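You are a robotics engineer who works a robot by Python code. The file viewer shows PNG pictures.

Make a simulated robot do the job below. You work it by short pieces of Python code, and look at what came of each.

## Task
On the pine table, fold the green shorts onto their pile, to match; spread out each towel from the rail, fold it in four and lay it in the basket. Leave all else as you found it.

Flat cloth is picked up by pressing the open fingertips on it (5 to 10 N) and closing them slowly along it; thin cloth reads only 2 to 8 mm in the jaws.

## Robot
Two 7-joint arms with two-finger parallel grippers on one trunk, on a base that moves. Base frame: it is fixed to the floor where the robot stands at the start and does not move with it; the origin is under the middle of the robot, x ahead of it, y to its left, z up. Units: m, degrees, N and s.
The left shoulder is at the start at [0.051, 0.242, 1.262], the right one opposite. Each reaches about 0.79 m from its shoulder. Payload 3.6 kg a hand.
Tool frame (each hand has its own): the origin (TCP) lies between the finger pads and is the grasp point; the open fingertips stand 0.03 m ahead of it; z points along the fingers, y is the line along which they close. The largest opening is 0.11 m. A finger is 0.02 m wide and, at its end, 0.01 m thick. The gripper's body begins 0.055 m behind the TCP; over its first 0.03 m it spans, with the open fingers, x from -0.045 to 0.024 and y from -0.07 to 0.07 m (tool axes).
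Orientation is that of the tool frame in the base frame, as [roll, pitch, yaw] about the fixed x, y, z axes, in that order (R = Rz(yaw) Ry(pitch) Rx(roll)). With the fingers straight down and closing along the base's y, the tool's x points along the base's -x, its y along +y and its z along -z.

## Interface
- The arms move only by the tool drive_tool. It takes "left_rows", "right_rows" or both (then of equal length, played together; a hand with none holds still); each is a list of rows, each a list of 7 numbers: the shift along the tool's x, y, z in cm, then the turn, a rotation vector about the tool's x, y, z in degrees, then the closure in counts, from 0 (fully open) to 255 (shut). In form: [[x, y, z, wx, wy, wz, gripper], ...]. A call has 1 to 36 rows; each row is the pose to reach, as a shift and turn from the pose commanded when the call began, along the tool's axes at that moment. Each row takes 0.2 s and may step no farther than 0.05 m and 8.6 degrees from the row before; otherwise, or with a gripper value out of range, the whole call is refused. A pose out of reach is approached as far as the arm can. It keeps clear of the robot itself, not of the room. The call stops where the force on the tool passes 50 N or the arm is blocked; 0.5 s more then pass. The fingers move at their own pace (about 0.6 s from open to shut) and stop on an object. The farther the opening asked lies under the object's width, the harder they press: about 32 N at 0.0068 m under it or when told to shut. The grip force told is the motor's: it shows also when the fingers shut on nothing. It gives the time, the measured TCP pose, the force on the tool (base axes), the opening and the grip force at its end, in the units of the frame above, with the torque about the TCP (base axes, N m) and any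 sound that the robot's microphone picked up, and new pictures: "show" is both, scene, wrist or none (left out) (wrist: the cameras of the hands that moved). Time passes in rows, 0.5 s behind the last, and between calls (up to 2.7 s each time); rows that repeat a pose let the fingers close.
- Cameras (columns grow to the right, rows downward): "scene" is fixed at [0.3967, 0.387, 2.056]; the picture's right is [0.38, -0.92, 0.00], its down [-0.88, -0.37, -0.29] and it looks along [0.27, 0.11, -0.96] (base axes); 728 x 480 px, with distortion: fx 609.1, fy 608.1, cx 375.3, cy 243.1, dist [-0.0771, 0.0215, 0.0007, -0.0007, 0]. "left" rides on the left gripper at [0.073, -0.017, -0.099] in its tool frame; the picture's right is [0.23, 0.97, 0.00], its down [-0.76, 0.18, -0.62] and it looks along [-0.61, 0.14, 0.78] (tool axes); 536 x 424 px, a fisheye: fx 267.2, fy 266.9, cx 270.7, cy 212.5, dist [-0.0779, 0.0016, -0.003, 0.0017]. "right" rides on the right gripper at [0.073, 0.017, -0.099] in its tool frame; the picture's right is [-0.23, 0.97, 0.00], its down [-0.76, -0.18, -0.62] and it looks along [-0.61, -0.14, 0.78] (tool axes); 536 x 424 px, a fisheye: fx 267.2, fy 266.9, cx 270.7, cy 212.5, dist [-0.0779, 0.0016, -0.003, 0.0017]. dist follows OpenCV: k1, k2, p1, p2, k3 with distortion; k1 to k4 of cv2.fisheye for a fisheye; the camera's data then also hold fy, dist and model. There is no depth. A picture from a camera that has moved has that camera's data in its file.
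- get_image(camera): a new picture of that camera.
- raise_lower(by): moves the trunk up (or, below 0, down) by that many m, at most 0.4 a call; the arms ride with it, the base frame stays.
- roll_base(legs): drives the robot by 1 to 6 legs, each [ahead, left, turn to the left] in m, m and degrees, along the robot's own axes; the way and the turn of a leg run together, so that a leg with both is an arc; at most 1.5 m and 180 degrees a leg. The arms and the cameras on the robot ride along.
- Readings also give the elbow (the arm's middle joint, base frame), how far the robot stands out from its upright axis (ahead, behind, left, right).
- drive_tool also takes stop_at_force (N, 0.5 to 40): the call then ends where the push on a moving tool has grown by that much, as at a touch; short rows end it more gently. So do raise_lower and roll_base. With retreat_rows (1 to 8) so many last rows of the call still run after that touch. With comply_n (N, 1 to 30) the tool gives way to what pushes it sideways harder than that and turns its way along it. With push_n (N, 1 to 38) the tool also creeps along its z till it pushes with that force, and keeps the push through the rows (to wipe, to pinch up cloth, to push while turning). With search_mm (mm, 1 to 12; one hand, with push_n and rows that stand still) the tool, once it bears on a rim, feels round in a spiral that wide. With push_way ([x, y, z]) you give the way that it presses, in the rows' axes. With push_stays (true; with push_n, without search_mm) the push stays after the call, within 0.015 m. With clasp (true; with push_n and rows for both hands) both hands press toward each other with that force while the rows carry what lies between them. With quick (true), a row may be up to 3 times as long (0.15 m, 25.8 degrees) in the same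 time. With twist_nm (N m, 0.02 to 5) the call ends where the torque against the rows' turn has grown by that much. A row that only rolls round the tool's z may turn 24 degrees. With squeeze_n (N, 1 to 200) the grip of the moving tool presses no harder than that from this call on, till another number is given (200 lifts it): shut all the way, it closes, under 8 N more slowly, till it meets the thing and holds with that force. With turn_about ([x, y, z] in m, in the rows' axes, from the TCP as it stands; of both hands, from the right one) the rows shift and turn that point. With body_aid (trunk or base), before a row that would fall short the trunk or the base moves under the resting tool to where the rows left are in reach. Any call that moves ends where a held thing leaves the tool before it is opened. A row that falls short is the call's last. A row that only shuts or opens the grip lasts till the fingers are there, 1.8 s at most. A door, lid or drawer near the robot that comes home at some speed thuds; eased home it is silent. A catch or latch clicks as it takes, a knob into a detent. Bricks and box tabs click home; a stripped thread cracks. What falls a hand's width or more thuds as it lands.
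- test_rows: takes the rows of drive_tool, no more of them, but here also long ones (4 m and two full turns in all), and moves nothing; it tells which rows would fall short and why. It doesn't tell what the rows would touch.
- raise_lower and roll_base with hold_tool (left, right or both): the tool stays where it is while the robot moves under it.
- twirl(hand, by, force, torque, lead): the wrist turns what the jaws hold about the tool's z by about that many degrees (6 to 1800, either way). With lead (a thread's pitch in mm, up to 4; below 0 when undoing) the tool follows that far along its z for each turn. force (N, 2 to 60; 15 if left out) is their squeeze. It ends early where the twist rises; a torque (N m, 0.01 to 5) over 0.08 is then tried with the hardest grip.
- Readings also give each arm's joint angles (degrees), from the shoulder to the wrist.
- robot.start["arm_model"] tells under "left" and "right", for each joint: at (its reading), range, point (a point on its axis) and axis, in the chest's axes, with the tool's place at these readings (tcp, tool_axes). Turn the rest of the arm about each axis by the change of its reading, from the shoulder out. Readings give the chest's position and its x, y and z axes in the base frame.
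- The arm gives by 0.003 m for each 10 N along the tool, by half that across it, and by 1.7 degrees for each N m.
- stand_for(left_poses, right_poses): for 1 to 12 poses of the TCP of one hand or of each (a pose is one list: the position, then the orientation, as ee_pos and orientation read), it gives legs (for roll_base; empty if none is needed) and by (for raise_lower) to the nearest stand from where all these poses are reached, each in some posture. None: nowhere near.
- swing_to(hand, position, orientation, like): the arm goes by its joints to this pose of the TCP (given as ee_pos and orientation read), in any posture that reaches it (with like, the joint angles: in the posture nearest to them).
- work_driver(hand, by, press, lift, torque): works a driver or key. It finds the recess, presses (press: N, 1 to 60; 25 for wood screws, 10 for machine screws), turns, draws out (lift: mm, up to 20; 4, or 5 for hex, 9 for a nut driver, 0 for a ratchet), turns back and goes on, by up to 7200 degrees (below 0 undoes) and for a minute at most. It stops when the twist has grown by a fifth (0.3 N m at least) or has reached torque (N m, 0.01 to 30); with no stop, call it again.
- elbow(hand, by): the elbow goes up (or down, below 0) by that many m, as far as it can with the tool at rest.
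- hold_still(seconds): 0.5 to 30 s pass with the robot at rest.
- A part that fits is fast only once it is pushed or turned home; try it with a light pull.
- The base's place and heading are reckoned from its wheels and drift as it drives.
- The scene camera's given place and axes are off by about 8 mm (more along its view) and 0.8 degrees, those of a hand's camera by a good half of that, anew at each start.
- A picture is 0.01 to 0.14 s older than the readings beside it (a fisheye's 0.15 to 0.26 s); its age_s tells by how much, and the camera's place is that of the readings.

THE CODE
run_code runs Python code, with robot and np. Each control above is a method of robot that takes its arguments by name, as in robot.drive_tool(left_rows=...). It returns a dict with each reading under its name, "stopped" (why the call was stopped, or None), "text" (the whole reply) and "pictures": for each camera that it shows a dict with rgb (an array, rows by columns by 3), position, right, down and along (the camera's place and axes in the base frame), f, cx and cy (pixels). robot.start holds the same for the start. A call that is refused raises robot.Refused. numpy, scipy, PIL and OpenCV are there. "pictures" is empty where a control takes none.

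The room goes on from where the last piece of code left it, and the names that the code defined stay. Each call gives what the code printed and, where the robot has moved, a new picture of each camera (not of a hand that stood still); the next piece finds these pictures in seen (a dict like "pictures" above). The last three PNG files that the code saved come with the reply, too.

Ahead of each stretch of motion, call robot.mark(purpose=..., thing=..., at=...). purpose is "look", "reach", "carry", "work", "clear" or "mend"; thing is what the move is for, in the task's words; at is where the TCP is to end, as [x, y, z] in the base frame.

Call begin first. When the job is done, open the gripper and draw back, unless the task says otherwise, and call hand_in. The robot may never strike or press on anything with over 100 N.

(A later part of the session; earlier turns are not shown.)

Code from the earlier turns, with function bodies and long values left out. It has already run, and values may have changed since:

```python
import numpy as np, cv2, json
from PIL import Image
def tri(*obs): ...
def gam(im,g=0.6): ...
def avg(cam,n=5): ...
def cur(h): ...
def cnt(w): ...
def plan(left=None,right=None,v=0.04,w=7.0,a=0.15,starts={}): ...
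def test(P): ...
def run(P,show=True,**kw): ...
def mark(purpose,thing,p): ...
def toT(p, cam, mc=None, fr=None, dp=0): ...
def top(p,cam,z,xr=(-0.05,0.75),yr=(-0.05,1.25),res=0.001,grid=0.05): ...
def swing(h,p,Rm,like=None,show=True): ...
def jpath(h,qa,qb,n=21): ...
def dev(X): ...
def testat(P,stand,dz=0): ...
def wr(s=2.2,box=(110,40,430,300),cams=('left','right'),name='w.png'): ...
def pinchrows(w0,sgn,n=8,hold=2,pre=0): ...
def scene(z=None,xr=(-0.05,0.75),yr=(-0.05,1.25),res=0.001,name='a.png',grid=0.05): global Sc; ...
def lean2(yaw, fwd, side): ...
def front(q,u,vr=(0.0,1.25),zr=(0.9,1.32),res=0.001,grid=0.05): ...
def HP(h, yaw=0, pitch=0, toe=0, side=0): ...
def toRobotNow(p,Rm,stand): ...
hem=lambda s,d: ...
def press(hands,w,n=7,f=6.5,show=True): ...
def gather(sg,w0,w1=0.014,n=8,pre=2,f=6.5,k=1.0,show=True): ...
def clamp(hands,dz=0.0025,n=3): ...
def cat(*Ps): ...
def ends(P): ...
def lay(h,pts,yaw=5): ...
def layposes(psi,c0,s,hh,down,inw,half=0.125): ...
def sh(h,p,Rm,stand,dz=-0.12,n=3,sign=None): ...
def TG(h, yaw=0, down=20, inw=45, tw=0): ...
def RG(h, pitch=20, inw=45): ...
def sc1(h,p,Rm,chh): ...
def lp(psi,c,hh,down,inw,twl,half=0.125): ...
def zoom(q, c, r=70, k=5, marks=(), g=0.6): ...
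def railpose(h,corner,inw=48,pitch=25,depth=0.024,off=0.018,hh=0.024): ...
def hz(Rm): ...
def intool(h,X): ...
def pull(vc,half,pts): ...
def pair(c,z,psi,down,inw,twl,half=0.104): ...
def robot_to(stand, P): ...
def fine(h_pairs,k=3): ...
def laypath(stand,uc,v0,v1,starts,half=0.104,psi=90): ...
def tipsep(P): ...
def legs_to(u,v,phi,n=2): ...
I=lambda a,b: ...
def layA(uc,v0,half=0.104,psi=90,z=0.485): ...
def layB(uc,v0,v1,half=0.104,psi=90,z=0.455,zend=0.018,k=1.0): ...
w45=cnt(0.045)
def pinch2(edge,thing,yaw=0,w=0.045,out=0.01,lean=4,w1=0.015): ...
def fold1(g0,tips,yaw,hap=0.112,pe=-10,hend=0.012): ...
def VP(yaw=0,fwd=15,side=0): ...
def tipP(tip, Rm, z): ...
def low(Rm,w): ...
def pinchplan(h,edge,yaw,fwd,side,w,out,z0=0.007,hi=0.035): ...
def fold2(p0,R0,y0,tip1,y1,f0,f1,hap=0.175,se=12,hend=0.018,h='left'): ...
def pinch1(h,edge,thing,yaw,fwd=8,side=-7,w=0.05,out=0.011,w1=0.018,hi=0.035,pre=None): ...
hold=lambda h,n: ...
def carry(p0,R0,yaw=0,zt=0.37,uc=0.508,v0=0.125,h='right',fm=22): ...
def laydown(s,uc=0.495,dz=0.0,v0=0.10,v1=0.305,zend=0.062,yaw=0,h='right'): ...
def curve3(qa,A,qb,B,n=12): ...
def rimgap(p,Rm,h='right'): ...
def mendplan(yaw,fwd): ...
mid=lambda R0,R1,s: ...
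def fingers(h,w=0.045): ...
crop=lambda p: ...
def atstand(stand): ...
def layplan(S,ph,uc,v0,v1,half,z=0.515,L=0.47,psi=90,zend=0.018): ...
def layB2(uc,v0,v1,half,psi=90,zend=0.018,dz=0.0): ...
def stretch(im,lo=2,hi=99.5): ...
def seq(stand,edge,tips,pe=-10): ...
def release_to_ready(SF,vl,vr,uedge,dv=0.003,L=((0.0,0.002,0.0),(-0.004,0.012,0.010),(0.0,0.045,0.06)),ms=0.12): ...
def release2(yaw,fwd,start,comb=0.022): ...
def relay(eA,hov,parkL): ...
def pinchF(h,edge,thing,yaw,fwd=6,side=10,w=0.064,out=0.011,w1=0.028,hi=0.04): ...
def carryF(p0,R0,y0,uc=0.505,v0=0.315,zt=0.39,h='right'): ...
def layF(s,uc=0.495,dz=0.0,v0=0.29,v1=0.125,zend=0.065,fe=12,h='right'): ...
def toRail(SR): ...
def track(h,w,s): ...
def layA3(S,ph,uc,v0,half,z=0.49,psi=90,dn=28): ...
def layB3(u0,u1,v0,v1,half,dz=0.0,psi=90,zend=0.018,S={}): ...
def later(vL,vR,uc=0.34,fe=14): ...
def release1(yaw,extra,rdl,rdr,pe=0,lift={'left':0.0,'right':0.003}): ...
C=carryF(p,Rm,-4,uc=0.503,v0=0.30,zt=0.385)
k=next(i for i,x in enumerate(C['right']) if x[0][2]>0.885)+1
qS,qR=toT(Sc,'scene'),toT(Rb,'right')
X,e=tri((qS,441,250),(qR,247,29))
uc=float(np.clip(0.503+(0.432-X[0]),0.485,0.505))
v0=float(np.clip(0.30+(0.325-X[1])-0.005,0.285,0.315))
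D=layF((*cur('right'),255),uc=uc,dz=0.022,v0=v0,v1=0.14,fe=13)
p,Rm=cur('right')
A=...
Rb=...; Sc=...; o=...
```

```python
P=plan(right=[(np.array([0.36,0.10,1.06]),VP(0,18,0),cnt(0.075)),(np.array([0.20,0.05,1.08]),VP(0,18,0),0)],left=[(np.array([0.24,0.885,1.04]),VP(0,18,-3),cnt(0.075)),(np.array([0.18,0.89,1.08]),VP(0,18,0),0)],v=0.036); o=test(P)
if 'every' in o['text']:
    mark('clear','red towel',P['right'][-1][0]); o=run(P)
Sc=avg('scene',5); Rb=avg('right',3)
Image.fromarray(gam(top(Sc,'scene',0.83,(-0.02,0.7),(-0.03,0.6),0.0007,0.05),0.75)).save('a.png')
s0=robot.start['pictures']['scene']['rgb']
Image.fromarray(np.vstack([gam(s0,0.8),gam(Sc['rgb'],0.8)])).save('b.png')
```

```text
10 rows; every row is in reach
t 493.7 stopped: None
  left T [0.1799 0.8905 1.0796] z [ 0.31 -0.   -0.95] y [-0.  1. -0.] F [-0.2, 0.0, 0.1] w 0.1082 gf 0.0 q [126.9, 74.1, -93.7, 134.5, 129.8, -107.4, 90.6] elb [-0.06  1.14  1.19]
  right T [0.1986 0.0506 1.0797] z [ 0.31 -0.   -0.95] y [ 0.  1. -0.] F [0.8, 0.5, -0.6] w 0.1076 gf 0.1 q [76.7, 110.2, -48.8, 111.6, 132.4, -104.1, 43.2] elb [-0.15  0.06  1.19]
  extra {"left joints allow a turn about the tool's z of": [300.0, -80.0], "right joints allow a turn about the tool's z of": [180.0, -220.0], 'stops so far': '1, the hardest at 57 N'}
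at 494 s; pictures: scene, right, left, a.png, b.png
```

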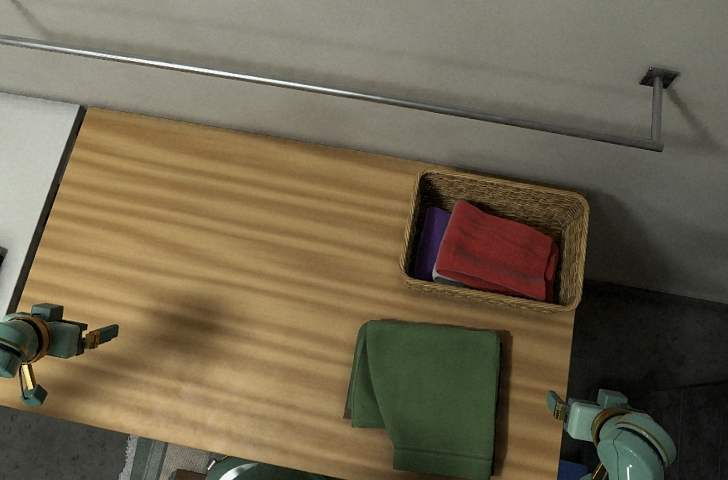

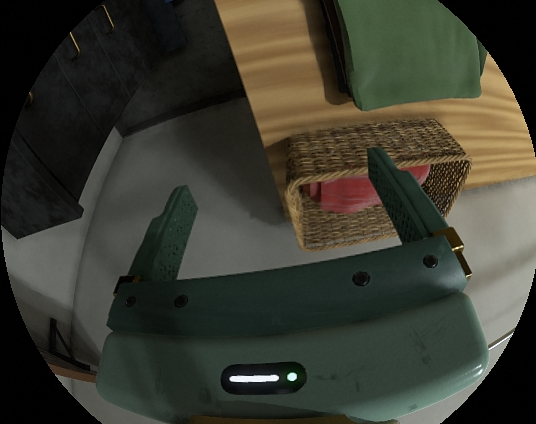

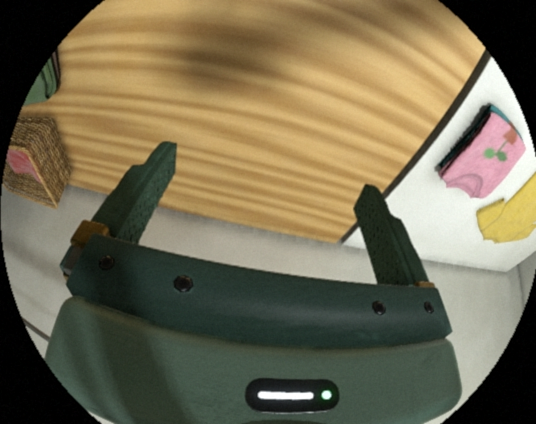

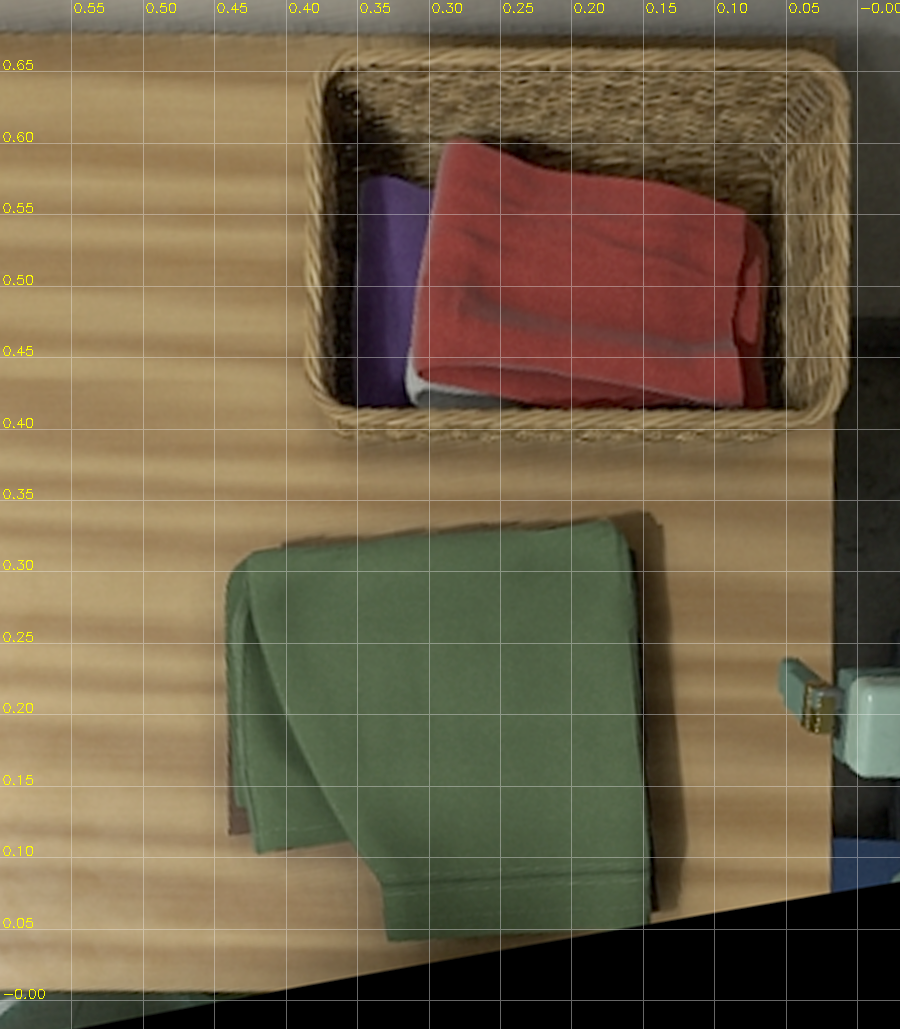

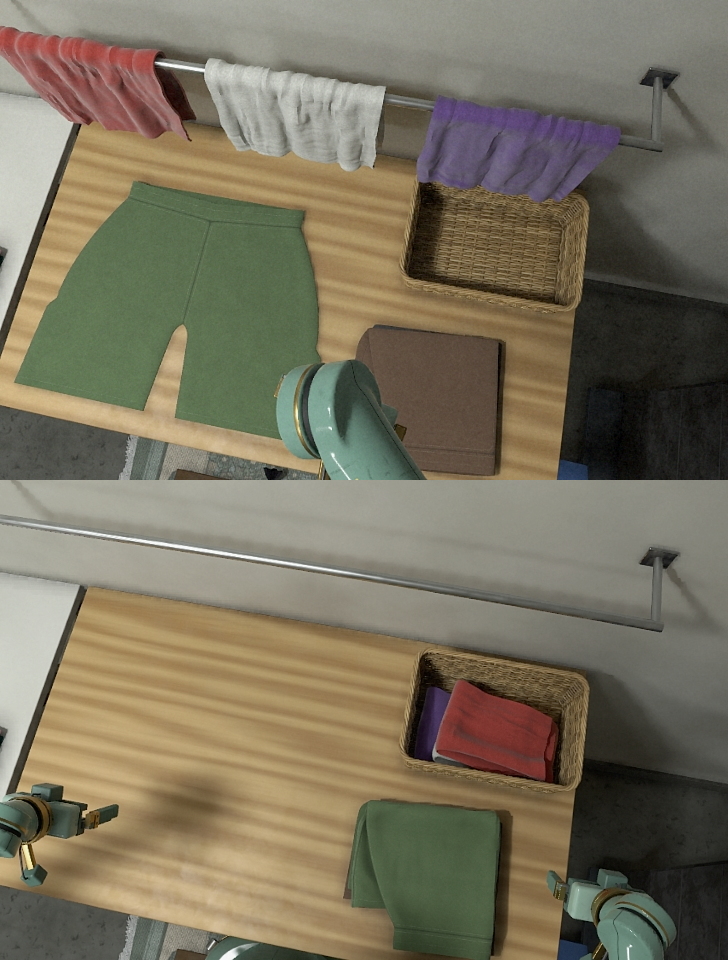

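Request:
hand_in()

```text
Handed in.
```

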